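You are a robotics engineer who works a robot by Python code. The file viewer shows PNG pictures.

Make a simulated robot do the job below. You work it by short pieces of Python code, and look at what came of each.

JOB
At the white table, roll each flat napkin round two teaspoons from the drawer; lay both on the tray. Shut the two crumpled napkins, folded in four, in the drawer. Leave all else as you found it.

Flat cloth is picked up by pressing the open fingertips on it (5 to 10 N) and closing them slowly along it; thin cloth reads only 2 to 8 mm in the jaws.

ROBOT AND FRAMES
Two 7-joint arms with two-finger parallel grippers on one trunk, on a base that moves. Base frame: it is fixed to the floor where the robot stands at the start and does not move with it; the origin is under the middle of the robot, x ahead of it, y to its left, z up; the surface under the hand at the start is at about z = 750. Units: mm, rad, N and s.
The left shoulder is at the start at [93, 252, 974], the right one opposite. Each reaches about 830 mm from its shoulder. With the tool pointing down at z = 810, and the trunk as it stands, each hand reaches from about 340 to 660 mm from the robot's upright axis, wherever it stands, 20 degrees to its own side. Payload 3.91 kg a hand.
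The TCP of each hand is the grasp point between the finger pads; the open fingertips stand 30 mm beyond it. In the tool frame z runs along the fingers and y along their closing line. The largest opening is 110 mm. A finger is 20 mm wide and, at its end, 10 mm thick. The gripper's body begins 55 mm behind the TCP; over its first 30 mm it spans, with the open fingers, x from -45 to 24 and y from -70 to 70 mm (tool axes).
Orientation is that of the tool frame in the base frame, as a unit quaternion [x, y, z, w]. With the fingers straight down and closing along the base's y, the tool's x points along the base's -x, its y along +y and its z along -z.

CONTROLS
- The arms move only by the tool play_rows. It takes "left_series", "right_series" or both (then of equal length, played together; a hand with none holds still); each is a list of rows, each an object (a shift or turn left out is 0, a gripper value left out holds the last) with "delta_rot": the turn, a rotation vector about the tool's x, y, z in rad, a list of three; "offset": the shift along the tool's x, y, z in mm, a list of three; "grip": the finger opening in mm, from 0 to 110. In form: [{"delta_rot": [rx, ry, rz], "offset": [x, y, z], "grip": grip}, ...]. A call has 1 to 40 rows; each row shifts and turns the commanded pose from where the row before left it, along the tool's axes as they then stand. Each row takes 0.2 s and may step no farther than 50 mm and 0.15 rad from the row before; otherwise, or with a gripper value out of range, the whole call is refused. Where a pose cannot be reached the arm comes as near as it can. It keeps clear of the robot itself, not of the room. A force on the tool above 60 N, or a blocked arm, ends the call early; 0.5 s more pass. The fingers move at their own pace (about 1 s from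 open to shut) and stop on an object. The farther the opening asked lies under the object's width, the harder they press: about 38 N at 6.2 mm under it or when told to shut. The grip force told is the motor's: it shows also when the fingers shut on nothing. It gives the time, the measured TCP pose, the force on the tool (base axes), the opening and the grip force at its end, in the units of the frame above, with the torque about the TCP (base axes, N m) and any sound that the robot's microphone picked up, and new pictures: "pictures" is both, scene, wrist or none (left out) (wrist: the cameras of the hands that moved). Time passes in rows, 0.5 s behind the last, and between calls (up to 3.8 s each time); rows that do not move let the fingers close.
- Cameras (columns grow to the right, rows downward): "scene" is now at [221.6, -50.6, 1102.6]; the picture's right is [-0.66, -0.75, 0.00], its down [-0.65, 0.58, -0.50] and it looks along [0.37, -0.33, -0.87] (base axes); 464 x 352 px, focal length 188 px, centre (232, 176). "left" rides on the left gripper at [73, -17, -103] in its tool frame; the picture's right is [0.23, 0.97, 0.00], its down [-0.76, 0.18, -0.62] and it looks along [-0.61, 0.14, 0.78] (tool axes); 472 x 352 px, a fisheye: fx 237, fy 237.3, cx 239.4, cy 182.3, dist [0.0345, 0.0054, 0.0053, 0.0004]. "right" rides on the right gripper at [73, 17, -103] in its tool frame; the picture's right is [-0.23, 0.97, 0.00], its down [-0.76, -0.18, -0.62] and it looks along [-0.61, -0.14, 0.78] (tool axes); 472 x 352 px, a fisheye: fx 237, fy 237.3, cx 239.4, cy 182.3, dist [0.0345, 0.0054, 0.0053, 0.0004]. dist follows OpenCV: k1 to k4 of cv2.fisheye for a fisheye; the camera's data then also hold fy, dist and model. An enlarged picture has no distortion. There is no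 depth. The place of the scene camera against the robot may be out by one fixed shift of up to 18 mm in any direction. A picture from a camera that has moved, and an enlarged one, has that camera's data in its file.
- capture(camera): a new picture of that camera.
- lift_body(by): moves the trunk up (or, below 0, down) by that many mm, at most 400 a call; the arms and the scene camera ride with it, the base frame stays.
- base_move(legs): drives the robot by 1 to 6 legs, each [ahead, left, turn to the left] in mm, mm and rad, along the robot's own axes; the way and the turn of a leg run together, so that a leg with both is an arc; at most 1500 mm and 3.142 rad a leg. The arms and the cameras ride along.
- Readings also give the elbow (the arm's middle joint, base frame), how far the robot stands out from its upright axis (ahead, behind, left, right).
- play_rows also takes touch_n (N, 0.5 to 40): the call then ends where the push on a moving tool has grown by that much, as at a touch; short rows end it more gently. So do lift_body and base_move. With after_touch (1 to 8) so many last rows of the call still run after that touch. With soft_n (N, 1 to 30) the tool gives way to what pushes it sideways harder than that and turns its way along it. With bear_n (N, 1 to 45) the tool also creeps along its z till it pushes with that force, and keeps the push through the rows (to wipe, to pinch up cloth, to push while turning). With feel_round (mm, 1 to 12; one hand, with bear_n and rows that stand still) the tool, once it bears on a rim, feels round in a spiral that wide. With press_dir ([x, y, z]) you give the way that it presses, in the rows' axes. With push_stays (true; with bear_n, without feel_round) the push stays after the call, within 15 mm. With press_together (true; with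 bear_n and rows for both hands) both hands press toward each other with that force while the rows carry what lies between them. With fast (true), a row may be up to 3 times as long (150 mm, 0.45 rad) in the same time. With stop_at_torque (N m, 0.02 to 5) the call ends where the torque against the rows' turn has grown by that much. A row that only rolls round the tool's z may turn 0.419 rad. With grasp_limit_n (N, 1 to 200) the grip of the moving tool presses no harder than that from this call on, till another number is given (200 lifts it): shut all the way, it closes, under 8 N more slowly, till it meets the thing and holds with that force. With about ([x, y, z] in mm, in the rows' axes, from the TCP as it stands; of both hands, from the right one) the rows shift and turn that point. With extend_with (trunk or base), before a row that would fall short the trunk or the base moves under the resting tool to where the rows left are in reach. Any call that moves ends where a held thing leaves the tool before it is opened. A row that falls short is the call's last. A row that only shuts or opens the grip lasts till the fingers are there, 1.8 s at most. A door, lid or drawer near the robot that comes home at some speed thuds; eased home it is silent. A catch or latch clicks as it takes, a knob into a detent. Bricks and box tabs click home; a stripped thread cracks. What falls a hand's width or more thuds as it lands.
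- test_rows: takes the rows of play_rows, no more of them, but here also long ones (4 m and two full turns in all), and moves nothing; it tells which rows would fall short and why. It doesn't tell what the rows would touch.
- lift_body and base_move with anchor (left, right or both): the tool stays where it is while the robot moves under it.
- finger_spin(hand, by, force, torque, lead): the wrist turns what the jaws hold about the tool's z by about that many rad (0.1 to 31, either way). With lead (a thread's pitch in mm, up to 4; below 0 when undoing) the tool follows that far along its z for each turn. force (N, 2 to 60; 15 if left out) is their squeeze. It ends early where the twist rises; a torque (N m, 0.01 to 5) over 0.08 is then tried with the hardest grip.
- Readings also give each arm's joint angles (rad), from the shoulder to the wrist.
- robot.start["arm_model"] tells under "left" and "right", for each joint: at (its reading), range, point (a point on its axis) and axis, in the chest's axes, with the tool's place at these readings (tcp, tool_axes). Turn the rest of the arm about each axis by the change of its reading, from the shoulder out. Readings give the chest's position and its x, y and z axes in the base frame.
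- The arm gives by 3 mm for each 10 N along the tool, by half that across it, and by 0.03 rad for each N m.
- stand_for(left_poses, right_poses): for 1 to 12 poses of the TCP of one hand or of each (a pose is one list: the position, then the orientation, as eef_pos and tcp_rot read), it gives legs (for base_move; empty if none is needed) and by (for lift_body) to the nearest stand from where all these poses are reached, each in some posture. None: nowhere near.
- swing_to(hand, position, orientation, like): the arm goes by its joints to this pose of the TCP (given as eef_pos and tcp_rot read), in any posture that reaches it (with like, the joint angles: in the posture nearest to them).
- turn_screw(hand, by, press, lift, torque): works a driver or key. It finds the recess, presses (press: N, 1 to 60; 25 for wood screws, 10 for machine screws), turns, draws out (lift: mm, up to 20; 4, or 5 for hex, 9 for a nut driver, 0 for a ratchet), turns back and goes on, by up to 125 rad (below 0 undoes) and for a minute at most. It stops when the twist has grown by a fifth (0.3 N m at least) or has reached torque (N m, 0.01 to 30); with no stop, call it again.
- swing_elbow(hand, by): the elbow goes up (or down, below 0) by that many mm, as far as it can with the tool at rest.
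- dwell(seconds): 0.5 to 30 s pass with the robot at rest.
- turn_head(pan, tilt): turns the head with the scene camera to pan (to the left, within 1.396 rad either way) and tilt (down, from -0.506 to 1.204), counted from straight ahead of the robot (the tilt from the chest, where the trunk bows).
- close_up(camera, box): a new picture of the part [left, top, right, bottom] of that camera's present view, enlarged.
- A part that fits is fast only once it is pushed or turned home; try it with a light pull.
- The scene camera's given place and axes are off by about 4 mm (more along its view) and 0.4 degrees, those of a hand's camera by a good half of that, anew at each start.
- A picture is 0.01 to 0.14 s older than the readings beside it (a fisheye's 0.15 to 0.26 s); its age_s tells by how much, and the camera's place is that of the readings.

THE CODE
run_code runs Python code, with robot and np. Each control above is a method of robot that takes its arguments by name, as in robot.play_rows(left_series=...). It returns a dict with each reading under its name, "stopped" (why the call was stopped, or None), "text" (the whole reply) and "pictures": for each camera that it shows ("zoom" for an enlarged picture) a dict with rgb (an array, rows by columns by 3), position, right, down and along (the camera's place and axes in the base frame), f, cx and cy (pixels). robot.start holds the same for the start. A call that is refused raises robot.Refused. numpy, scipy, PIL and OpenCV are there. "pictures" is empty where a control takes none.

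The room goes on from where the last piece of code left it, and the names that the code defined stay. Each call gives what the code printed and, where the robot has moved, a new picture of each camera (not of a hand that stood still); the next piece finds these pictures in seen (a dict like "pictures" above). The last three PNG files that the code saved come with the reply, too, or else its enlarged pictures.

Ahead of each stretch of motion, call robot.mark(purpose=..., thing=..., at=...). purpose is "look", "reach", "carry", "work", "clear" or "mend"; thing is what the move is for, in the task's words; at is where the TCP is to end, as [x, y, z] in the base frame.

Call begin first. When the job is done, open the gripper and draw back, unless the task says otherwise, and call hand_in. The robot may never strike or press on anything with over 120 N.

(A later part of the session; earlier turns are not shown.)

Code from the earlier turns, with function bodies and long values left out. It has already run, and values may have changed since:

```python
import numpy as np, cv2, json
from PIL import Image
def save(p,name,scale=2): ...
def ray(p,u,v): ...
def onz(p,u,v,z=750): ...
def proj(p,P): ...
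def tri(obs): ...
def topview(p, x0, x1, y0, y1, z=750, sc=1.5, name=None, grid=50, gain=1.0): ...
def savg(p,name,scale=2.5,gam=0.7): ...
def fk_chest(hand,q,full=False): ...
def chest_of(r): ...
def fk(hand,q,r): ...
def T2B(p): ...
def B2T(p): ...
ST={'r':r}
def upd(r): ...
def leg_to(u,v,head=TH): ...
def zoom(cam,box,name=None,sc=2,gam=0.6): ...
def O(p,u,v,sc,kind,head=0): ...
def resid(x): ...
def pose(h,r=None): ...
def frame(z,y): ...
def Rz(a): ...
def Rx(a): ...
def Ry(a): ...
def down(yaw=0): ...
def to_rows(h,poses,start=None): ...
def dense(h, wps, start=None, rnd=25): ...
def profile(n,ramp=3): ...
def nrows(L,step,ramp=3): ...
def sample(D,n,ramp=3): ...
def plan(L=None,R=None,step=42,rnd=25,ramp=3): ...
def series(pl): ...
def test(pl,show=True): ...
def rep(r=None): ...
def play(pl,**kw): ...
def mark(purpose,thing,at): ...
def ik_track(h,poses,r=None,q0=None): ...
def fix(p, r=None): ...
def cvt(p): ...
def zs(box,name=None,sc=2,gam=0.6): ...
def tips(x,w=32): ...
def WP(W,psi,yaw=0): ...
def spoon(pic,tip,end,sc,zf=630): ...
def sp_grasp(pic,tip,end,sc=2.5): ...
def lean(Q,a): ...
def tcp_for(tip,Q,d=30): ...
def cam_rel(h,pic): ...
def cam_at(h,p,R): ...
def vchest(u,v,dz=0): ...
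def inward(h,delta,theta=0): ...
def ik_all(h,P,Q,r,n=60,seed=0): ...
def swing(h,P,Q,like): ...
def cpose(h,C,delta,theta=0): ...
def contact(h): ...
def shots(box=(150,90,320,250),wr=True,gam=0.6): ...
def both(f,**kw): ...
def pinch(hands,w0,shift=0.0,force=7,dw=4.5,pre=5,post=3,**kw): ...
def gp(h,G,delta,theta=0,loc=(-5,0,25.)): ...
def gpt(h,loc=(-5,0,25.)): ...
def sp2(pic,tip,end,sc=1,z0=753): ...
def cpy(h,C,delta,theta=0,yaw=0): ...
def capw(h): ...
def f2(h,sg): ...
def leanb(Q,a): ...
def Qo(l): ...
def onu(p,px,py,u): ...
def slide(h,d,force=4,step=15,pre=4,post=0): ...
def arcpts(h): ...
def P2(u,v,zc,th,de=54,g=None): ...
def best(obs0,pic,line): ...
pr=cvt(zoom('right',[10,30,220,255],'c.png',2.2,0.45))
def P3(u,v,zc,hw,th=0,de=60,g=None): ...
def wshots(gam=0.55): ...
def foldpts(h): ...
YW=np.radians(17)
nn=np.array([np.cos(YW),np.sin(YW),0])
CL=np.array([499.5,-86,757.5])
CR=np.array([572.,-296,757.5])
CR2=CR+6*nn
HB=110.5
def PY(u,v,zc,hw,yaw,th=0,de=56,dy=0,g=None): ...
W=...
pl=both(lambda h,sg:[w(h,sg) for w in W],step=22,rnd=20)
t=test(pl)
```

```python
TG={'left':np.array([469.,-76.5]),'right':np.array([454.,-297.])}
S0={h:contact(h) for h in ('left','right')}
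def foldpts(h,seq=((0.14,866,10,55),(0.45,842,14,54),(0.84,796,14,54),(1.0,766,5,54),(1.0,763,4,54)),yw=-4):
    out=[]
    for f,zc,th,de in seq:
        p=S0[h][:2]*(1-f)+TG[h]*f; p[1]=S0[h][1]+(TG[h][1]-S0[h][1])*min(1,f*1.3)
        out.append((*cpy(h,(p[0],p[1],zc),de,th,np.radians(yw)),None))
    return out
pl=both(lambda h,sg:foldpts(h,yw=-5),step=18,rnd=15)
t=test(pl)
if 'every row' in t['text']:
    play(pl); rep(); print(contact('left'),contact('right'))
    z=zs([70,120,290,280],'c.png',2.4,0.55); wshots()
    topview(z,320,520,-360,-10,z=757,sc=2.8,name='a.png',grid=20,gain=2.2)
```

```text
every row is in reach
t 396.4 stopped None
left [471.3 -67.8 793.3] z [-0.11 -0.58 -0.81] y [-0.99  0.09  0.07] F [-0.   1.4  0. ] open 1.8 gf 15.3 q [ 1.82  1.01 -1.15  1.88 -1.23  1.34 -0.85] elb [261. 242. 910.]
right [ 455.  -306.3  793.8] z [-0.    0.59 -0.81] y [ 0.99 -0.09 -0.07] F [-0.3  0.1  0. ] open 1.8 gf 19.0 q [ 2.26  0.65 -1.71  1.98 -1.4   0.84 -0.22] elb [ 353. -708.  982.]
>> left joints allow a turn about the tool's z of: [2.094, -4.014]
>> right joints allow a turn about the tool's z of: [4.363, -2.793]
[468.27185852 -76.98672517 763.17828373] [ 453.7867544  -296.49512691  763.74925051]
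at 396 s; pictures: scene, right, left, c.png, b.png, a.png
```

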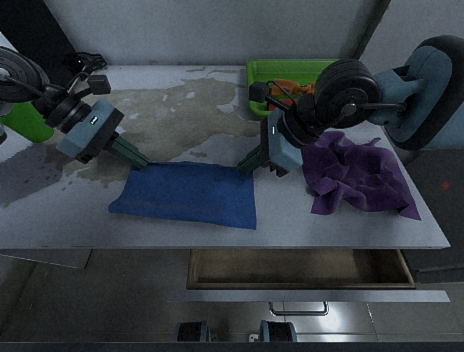

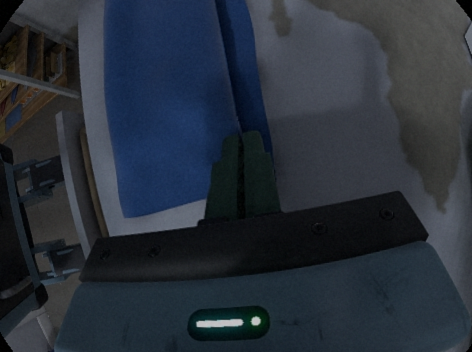

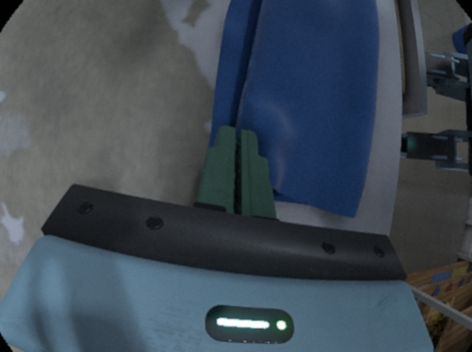

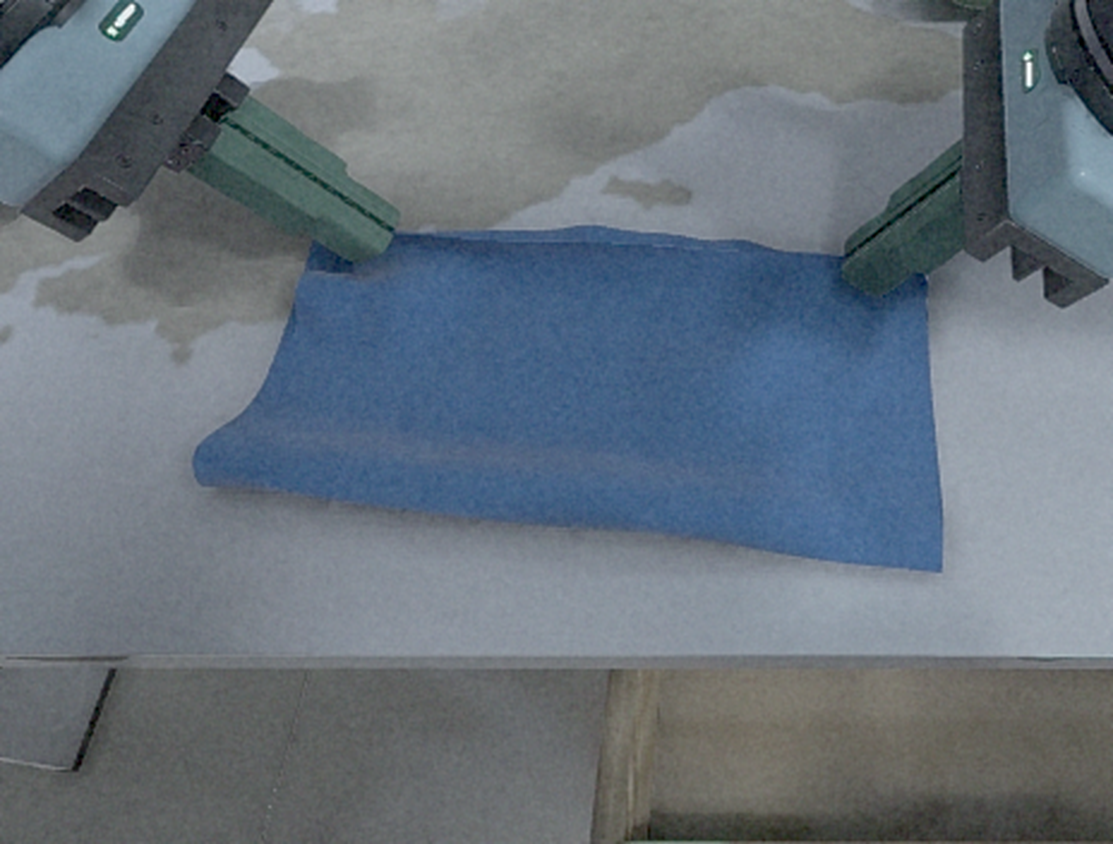

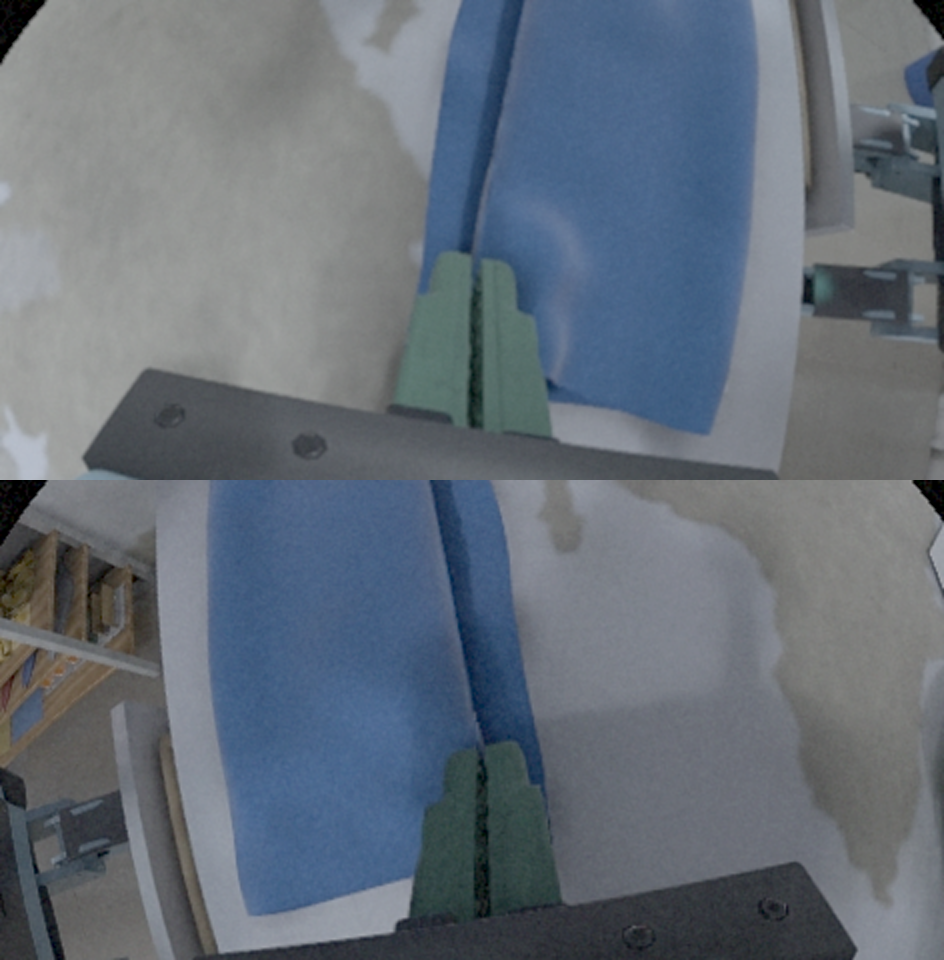

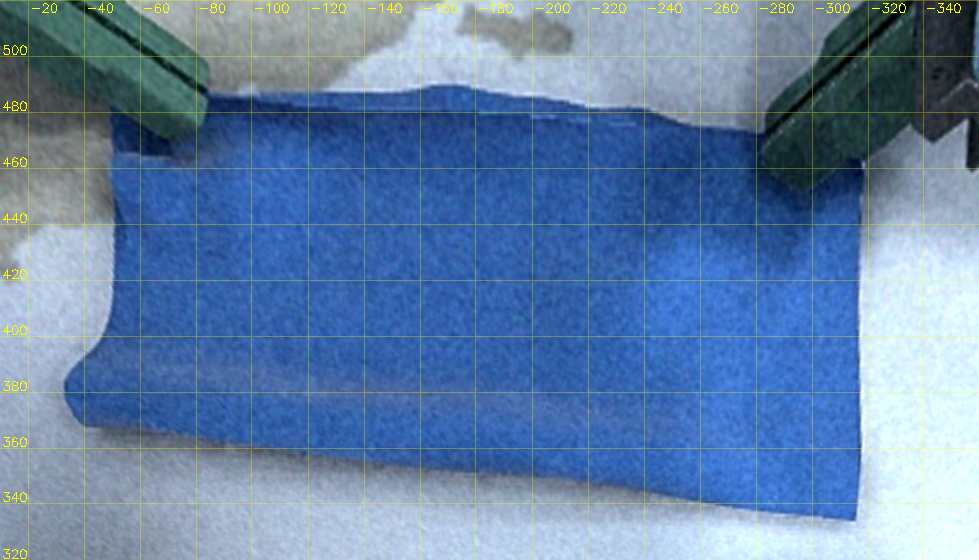

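```python
mark('clear','blue napkin',cpose('right',(500,-330,850),56,0)[0])
upd(robot.play_rows(left_series=[{'grip':20.0}],right_series=[{'grip':20.0}]))
C1={h:contact(h) for h in ('left','right')}
pl=plan(L=[(*cpy('left',C1['left']+[3,0,25],55,2,np.radians(-4)),20),(*cpose('left',(560,-200,860),60),20)],
        R=[(*cpy('right',C1['right']+[3,0,25],55,2,np.radians(-4)),20),(*cpose('right',(560,-470,860),60),20)],step=32,rnd=18)
assert 'every row' in test(pl)['text']
play(pl)
z=zs([70,120,290,280],'c.png',2.4,0.55)
topview(z,320,520,-360,-10,z=757,sc=2.8,name='a.png',grid=20,gain=2.2)
mark('reach','purple napkin corners',cpose('right',(490,-620,860),60,0)[0])
upd(robot.base_move(legs=[leg_to(-85,-430)])); rep(); print(contact('left'),contact('right'))
print(B2T(list(ST['r']['robot x, y, heading'][:2])+[0]), ST['r']['robot x, y, heading']); wshots()
```

```text
every row is in reach
t 401.6 stopped None
left [ 496.6 -344.5  890.5] z [ 0.   -0.5  -0.87] y [-1. -0. -0.] F [-0.1  1.   0.3] open 19.8 gf 0.1 q [ 2.13  0.55 -1.2   1.55 -1.37  1.45 -0.57] elb [304. -27. 961.]
right [ 498.5 -627.1  891.1] z [-0.    0.5  -0.87] y [1.   0.01 0.  ] F [-0.1  0.1 -0.1] open 19.8 gf 0.0 q [ 2.36  0.83 -1.54  1.56 -1.09  1.35 -0.85] elb [ 255. -906. 1013.]
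[ 496.63130539 -350.82469346  859.52175587] [ 498.5082838  -620.80012572  860.11179808]
[ -82.65314205 -431.33526184    0.        ] [-156.9, -410.2, -0.173]
at 402 s; pictures: scene, right, left, c.png, a.png, b.png
```

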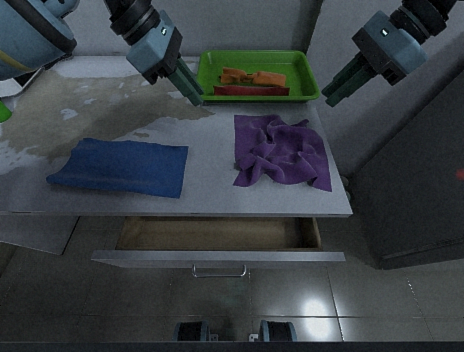

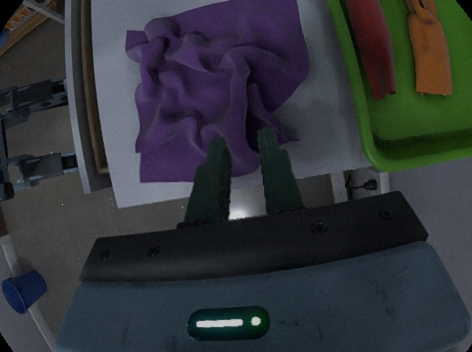

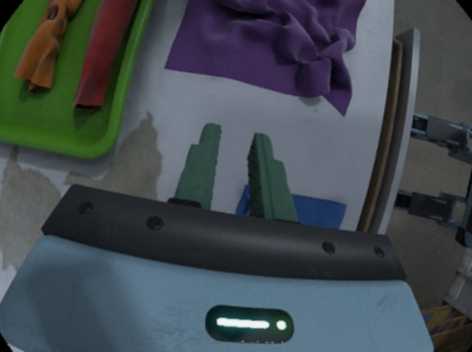

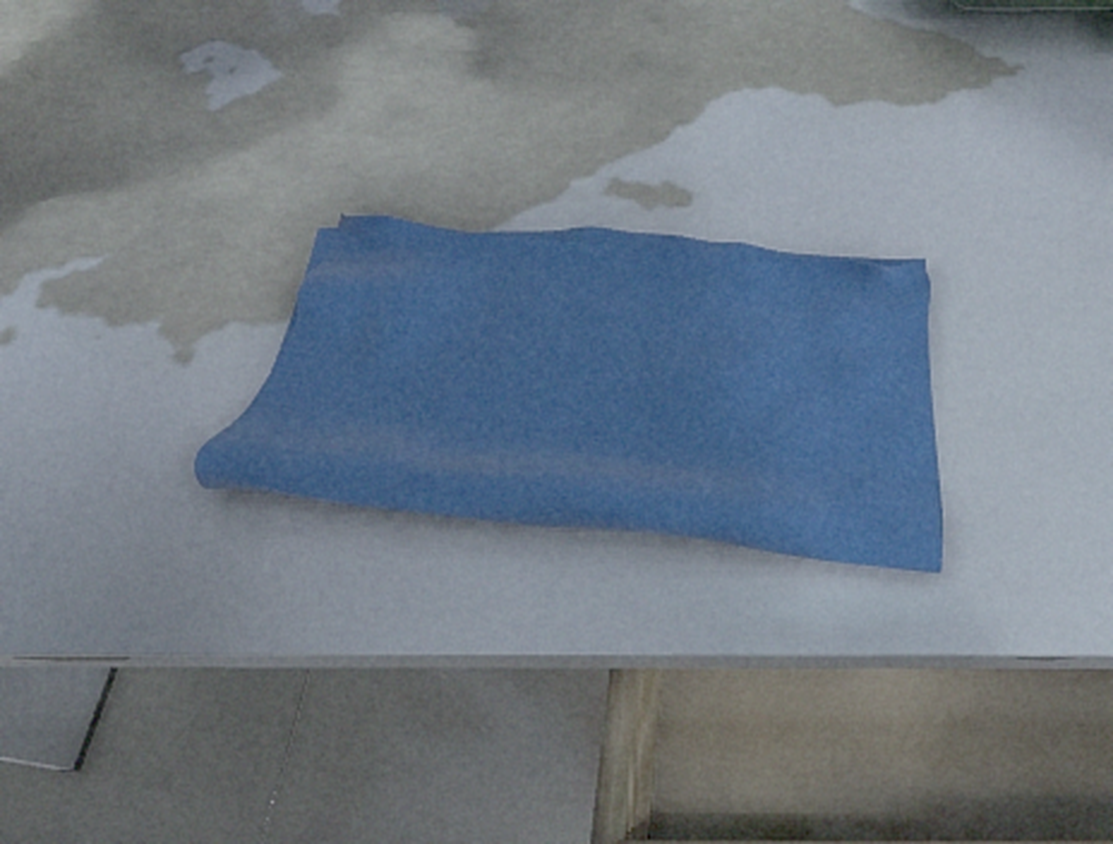

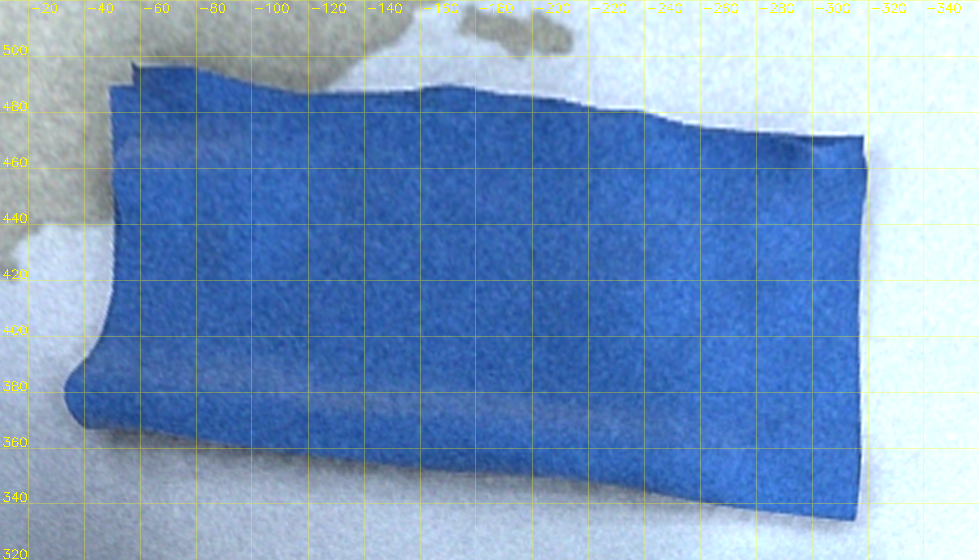

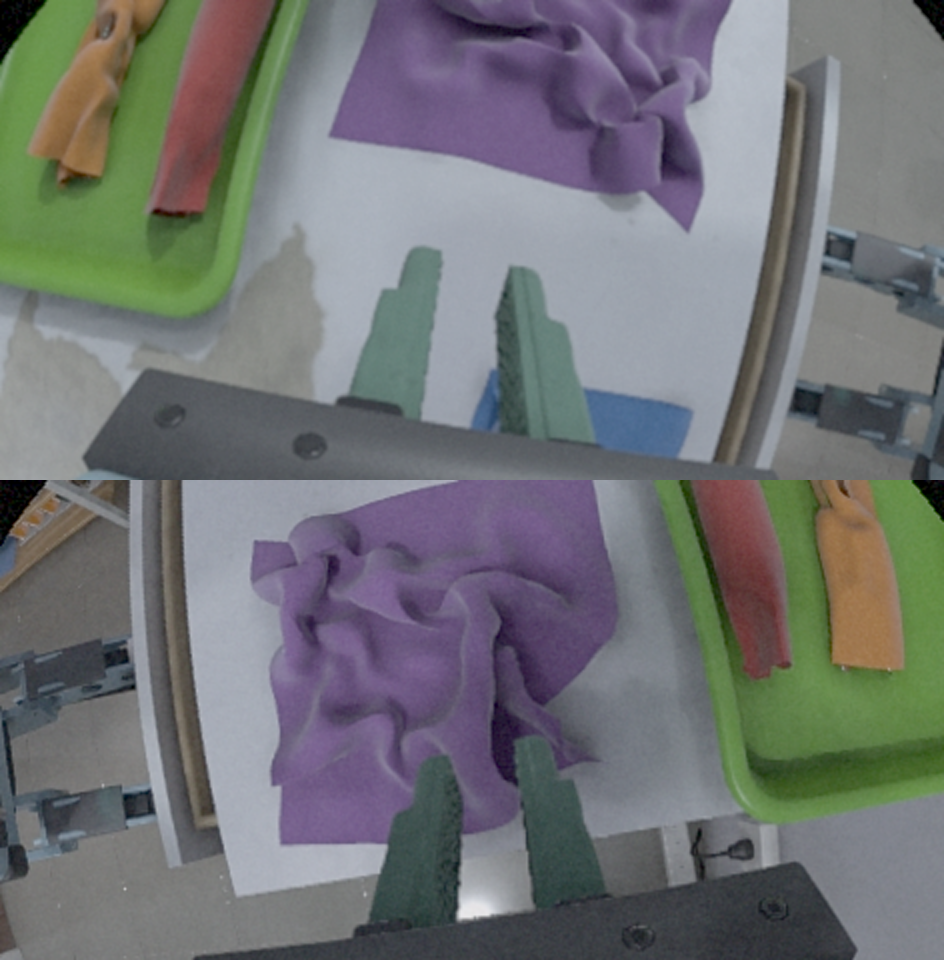

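```python
zr=cvt(zoom('right',[225,60,325,180],'a.png',2,0.42)); z=zs([255,105,325,150],'b.png',2.2,0.45)
zf=cvt(zoom('right',[120,0,330,200]))
topview(zf,320,620,-680,-400,z=754,sc=3,name='c.png',grid=20,gain=2.4);
```

```text
at 402 s; pictures: a.png, b.png, c.png
```

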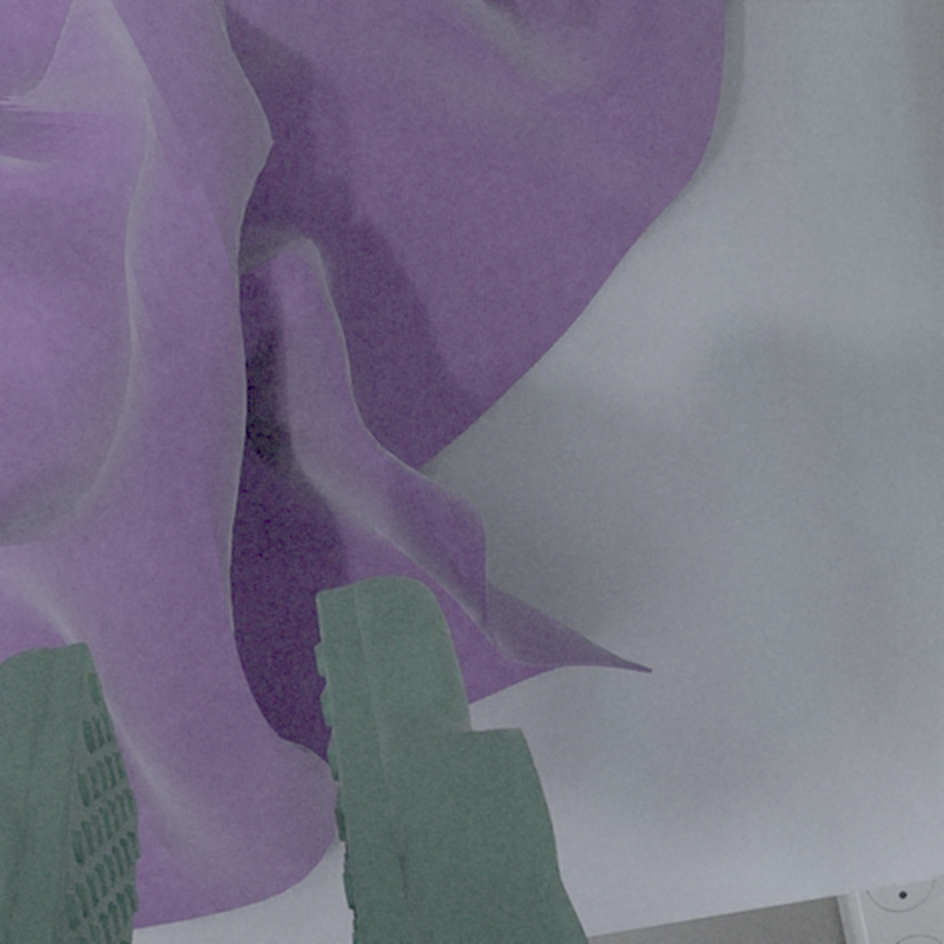

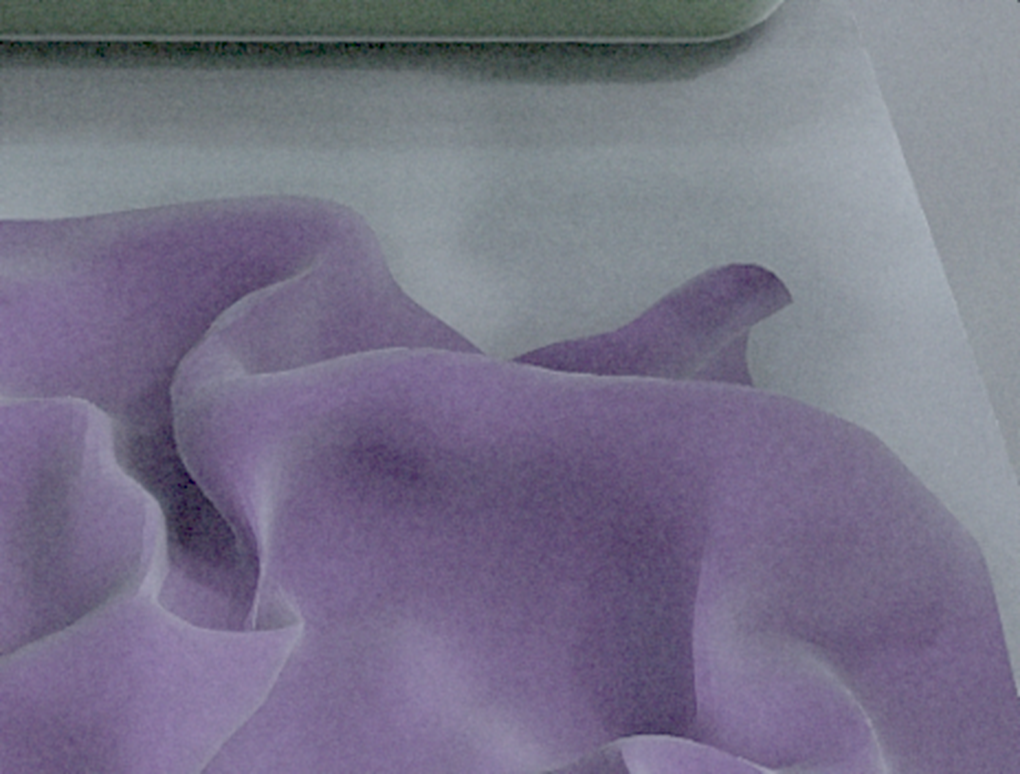

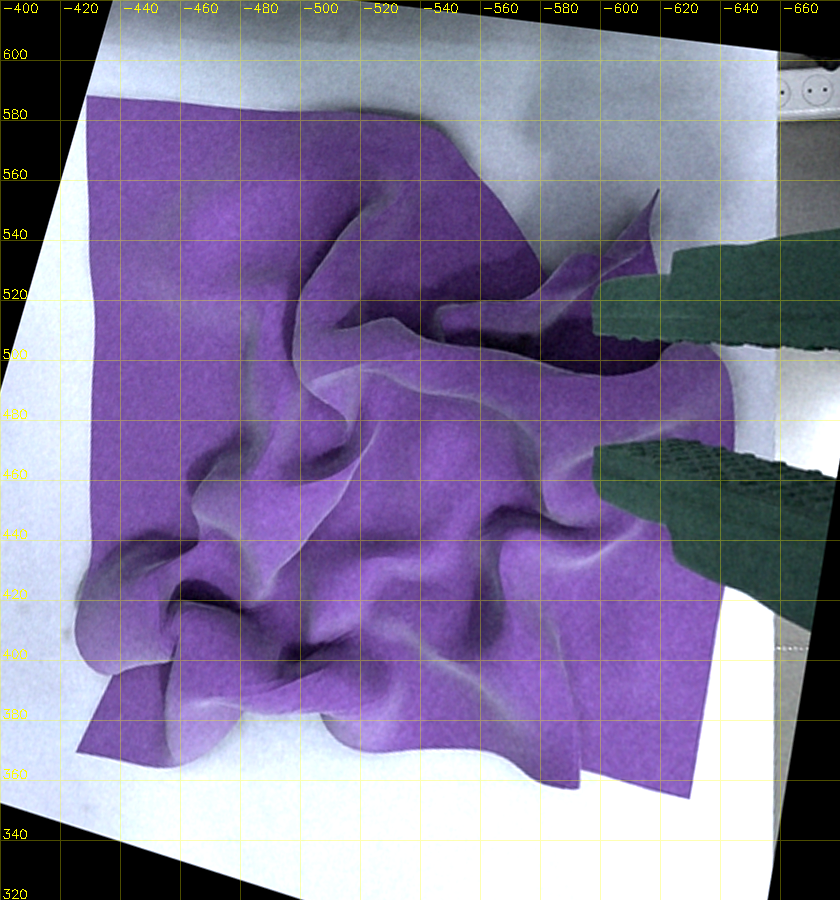

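```python
for nm,r_,s_ in (('tip',(651,670),(793,300)),('crest end',(487,622),(745,265)),('crest end2',(510,660),(745,265)),('hem bump',(484,515),(690,278))):
    X,res=tri([(zr,r_[0]/2,r_[1]/2),(z,s_[0]/2.2,s_[1]/2.2)]); print(nm,X.round(0),np.round(res,1))
print('tip with older view',tri([(zr,651/2,670/2),(pr,905/2.2,804/2.2)]))
print('crest with older view',tri([(zr,487/2,622/2),(pr,806/2.2,795/2.2)]), tri([(zr,484/2,515/2),(pr,803/2.2,738/2.2)]), tri([(zr,300/2,240/2),(pr,757/2.2,630/2.2)]))
zl=cvt(zoom('left',[90,0,260,170]))
a=topview(zl,540,660,-500,-340,z=754,sc=4,grid=10,gain=1.8); b=topview(zl,540,660,-500,-340,z=787,sc=4,grid=10,gain=1.8)
Image.fromarray(np.vstack([a,b])).save('a.png')
```

```text
tip [ 554. -622.  761.] [3.3 3.3]
crest end [ 533. -607.  785.] [2.2 2.2]
crest end2 [ 536. -610.  781.] [4.2 4.2]
hem bump [ 533. -595.  783.] [1. 1.]
tip with older view (array([ 555.77559541, -619.99557763,  762.96799169]), [np.float64(0.502046040623436), np.float64(0.5020460406234418)])
crest with older view (array([ 531.75221659, -609.20703329,  785.79870431]), [np.float64(0.6914929136906728), np.float64(0.6914929136906215)]) (array([ 533.65555593, -592.97679851,  783.36149548]), [np.float64(1.2606242756297779), np.float64(1.260624275629904)]) (array([ 515.91530691, -549.27191282,  761.70021275]), [np.float64(1.2301662451522373), np.float64(1.230166245152145)])
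at 402 s; pictures: a.png
```

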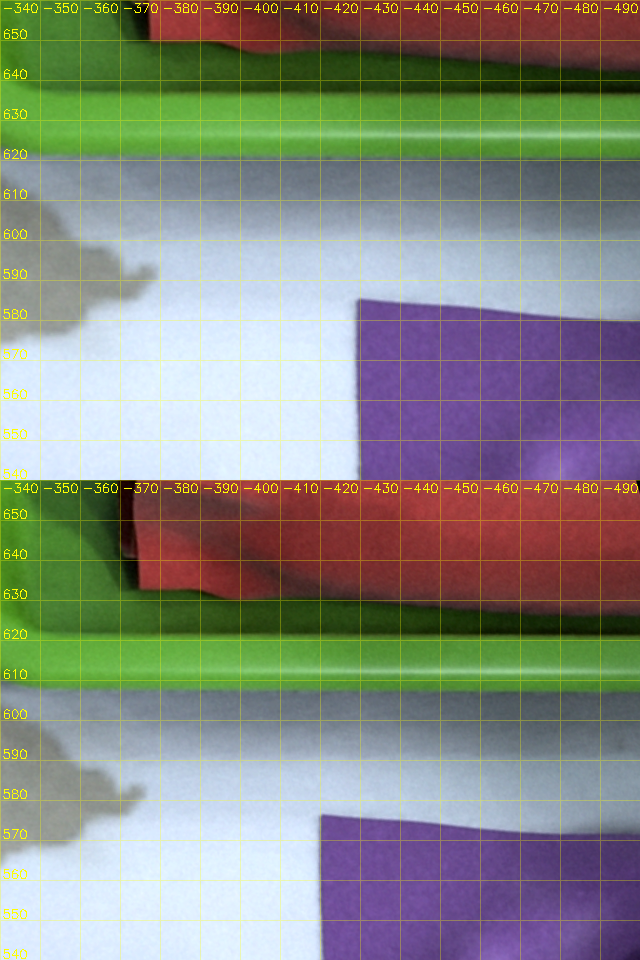

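```python
mark('reach','purple napkin far corners',cpose('right',(545,-603,758),55)[0])
pl=plan(L=[(*cpose('left',(565,-440,815),57),22),(*cpose('left',(571,-448,785),55),22),(*cpose('left',(571,-448,758),55),22)],
        R=[(*cpose('right',(545,-645,815),55),22),(*cpose('right',(545,-638,782),55),22),(*cpose('right',(545,-620,768),55),22),(*cpose('right',(545,-606,758),55),22)],step=15,rnd=10)
t=test(pl); print(len(pl['left']))
if 'every row' in t['text']:
    play(pl); rep()
    wl=cvt(zoom('left',[130,40,340,220])); wr=cvt(zoom('right',[130,40,340,220],'b.png',2,0.42))
    a=topview(wl,500,620,-520,-400,z=754,sc=4.5,grid=10,gain=1.7); b=topview(wr,480,600,-650,-530,z=754,sc=4.5,grid=10,gain=2.4)
    Image.fromarray(np.hstack([a,b])).save('c.png')
    z=zs([225,100,340,195],'a.png',2.2,0.5)
```

```text
every row is in reach
15
t 405.0 stopped None
left [ 570.7 -439.9  788.2] z [ 0.   -0.57 -0.82] y [-1. -0. -0.] F [0.  1.  0.2] open 22.8 gf 0.0 q [ 2.    0.21 -1.25  1.04 -1.45  1.27 -0.83] elb [ 333. -137.  915.]
right [ 544.8 -615.8  788.3] z [-0.    0.57 -0.82] y [ 1. -0. -0.] F [-0.1 -0.1  0. ] open 22.8 gf 0.2 q [ 2.15  0.72 -1.56  1.34 -1.09  1.19 -1.06] elb [ 279. -880.  959.]
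>> left joints allow a turn about the tool's z of: [2.094, -3.84]
>> right joints allow a turn about the tool's z of: [4.538, -1.92]
at 405 s; pictures: scene, right, left, b.png, c.png, a.png
```

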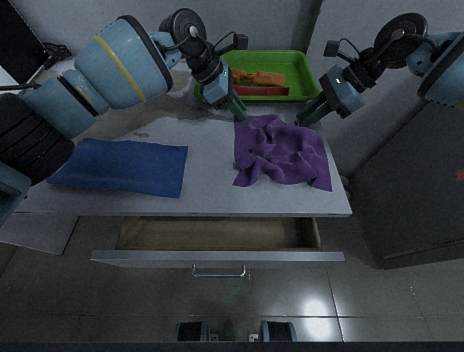

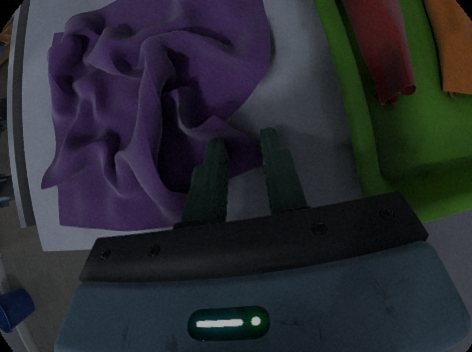

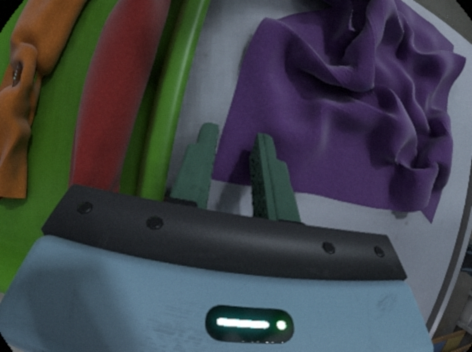

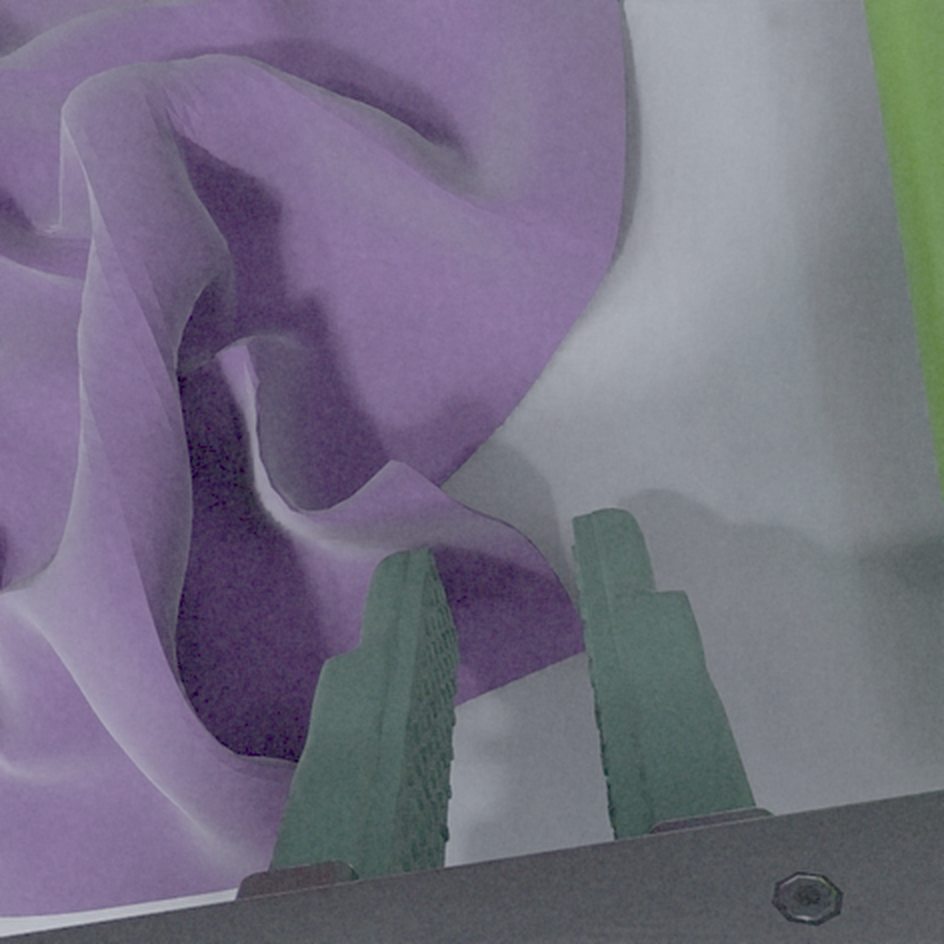

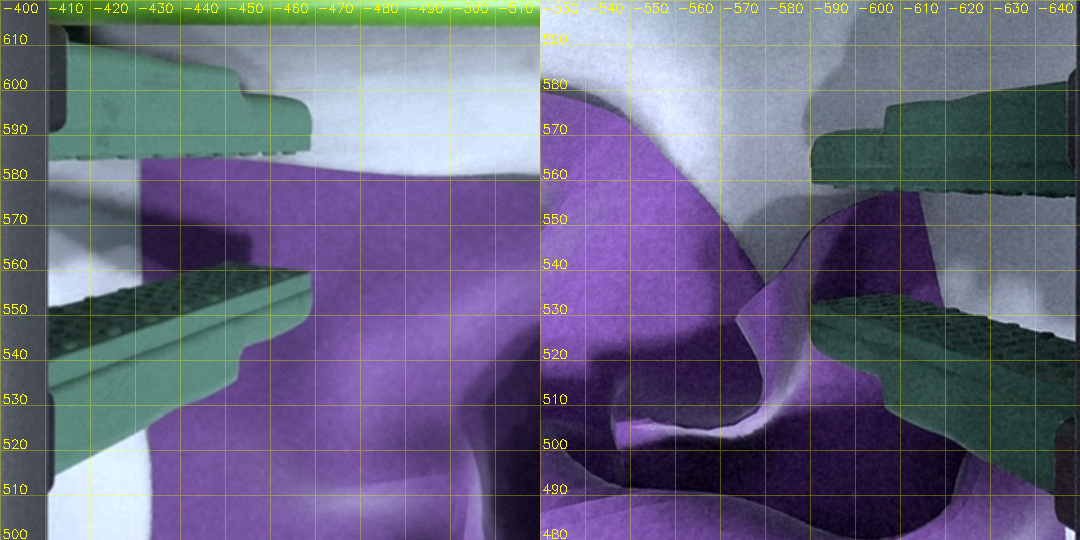

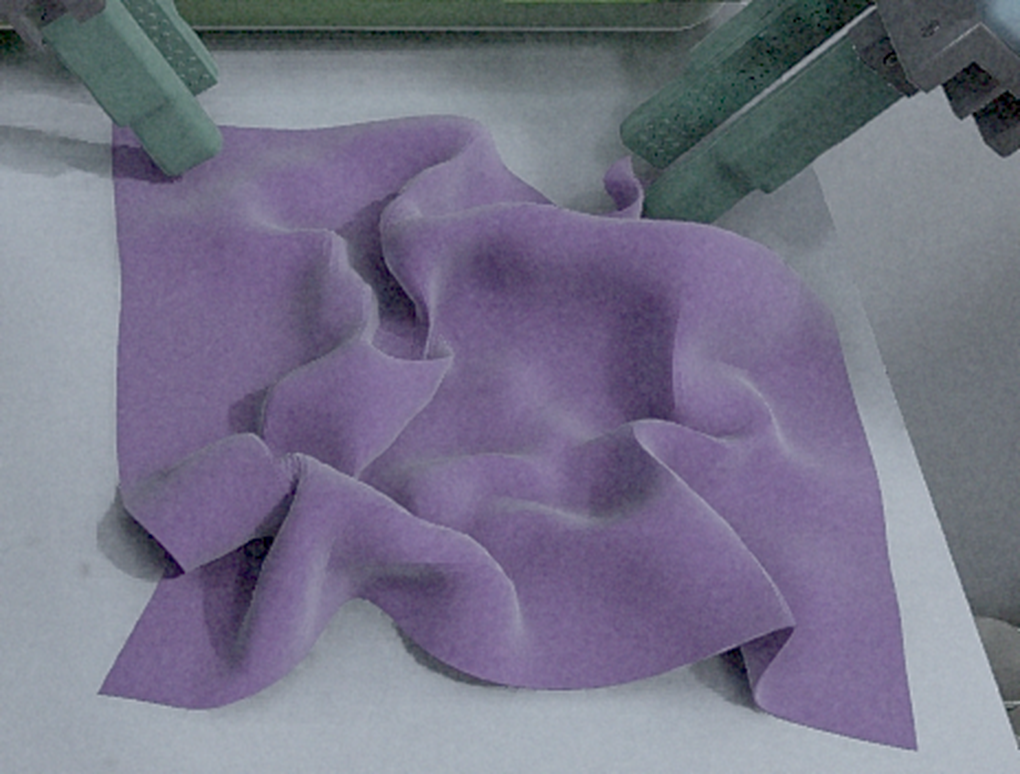

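```python
def slide2(d,force=4,step=12,pre=4):
    n=max(nrows(np.linalg.norm(v)+1e-6,step,3) for v in d.values()); fr=np.diff(np.concatenate([[0],profile(n,3)])); se={}
    for h,v in d.items():
        p,R=pose(h); se[h+'_series']=[{'offset':[0.,0.,0.]} for _ in range(pre)]+[{'offset':[float(a) for a in R.T@np.array(v,float)*f]} for f in fr]
    return upd(robot.play_rows(**se,bear_n=force,press_dir=[float(a) for a in R.T@np.array([0,0,-1.])]))
mark('work','purple napkin far hem',pose('left')[0]+np.array([-12,66,-3]))
slide2({'left':(-12,66,0),'right':(0,0,0)},force=4.5,step=14); rep()
wl=cvt(zoom('left',[130,40,340,220])); wr=cvt(zoom('right',[130,40,340,220],'b.png',2,0.42))
a=topview(wl,490,610,-460,-340,z=754,sc=4.5,grid=10,gain=1.7); b=topview(wr,480,600,-650,-530,z=754,sc=4.5,grid=10,gain=2.4)
Image.fromarray(np.hstack([a,b])).save('c.png')
z=zs([205,100,340,195],'a.png',2.2,0.5)
```

```text
t 407.7 stopped None
left [ 559.4 -374.3  785.4] z [ 0.   -0.58 -0.82] y [-1.  0. -0.] F [0.2 0.3 4.4] open 22.6 gf 0.0 q [ 1.96  0.39 -1.22  1.22 -1.43  1.29 -0.85] elb [317. -77. 906.]
right [ 544.6 -615.5  784.9] z [-0.    0.58 -0.82] y [ 1. -0. -0.] F [-0.1 -0.3  5. ] open 22.8 gf 0.1 q [ 2.14  0.72 -1.56  1.34 -1.09  1.19 -1.06] elb [ 279. -880.  956.]
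>> left joints allow a turn about the tool's z of: [2.094, -3.84]
>> right joints allow a turn about the tool's z of: [4.538, -1.92]
at 408 s; pictures: scene, right, left, b.png, c.png, a.png
```

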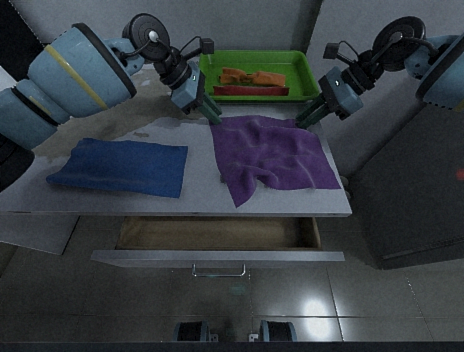

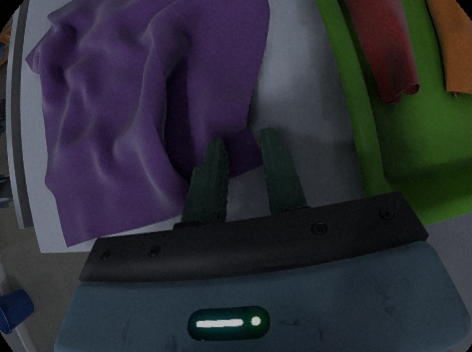

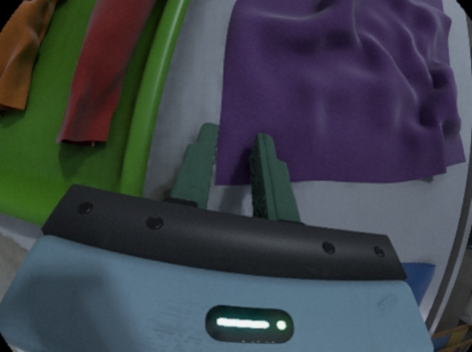

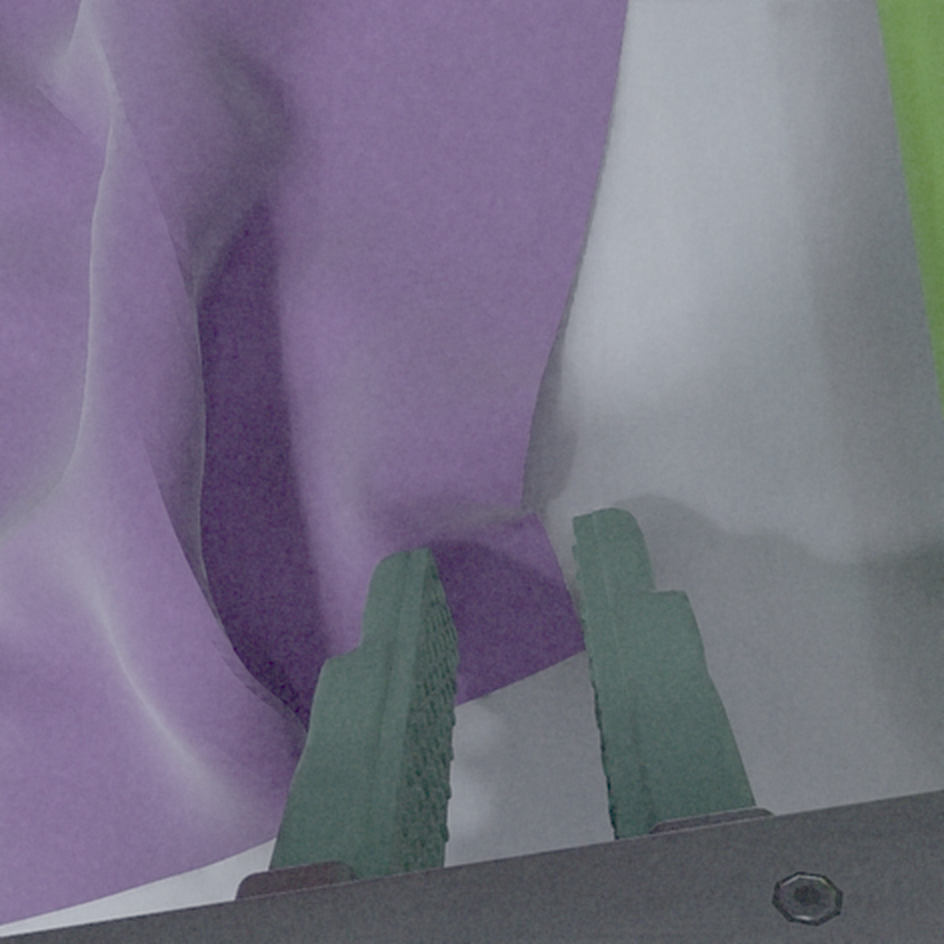

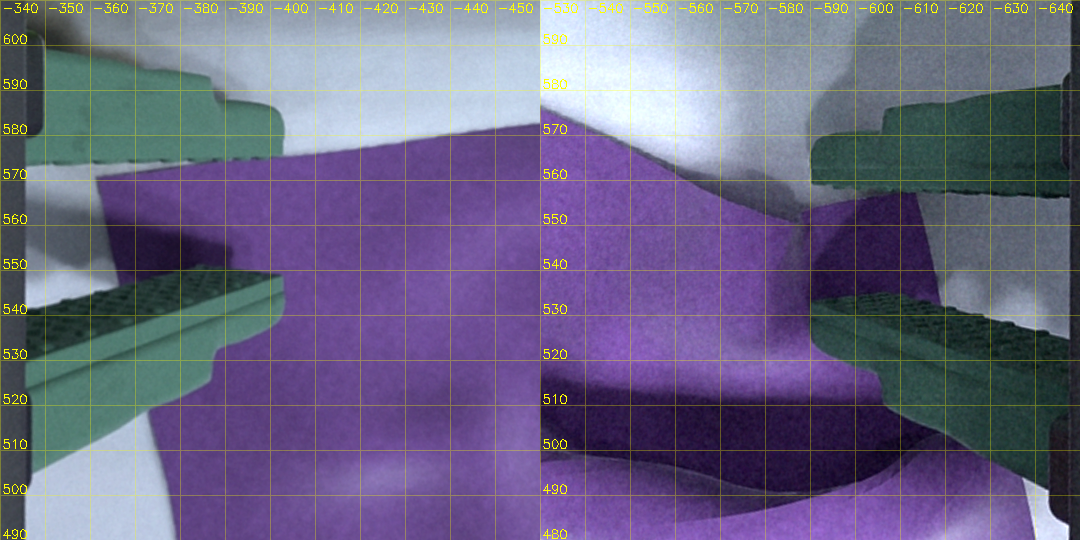

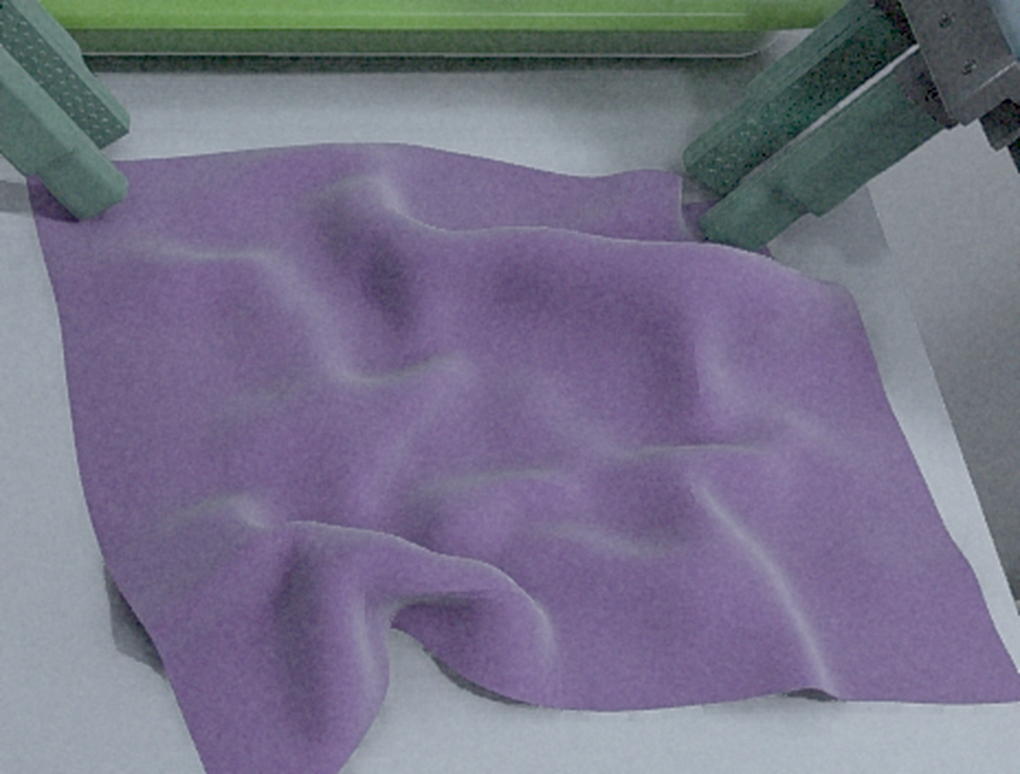

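```python
mark('work','purple napkin far corners',pose('right')[0]+np.array([-8,0,0]))
pinch(['left','right'],22.5,shift=-8,force=5.5,pre=1,dw=5.7,post=2); rep()
print(contact('left'),contact('right'))
wl=cvt(zoom('left',[170,90,310,220],'a.png',1.5,0.55)); wr=cvt(zoom('right',[170,90,310,220],'b.png',1.5,0.42))
```

```text
t 409.6 stopped None
left [ 551.5 -373.7  785.4] z [ 0.   -0.58 -0.82] y [-1.   -0.   -0.01] F [-0.6  1.4  5.6] open 1.6 gf 13.9 q [ 1.95  0.42 -1.23  1.27 -1.44  1.28 -0.82] elb [314. -70. 904.]
right [ 537.2 -615.5  785.4] z [ 0.01  0.58 -0.82] y [ 1.   -0.    0.01] F [0.2 0.  5.6] open 0.0 gf 1.8 q [ 2.14  0.74 -1.55  1.39 -1.1   1.17 -1.05] elb [ 273. -886.  956.]
>> left joints allow a turn about the tool's z of: [2.094, -3.84]
>> right joints allow a turn about the tool's z of: [4.538, -1.92]
[ 551.61415504 -382.82457568  755.11738246] [ 537.39733267 -606.26095755  755.14414051]
at 410 s; pictures: scene, right, left, a.png, b.png
```

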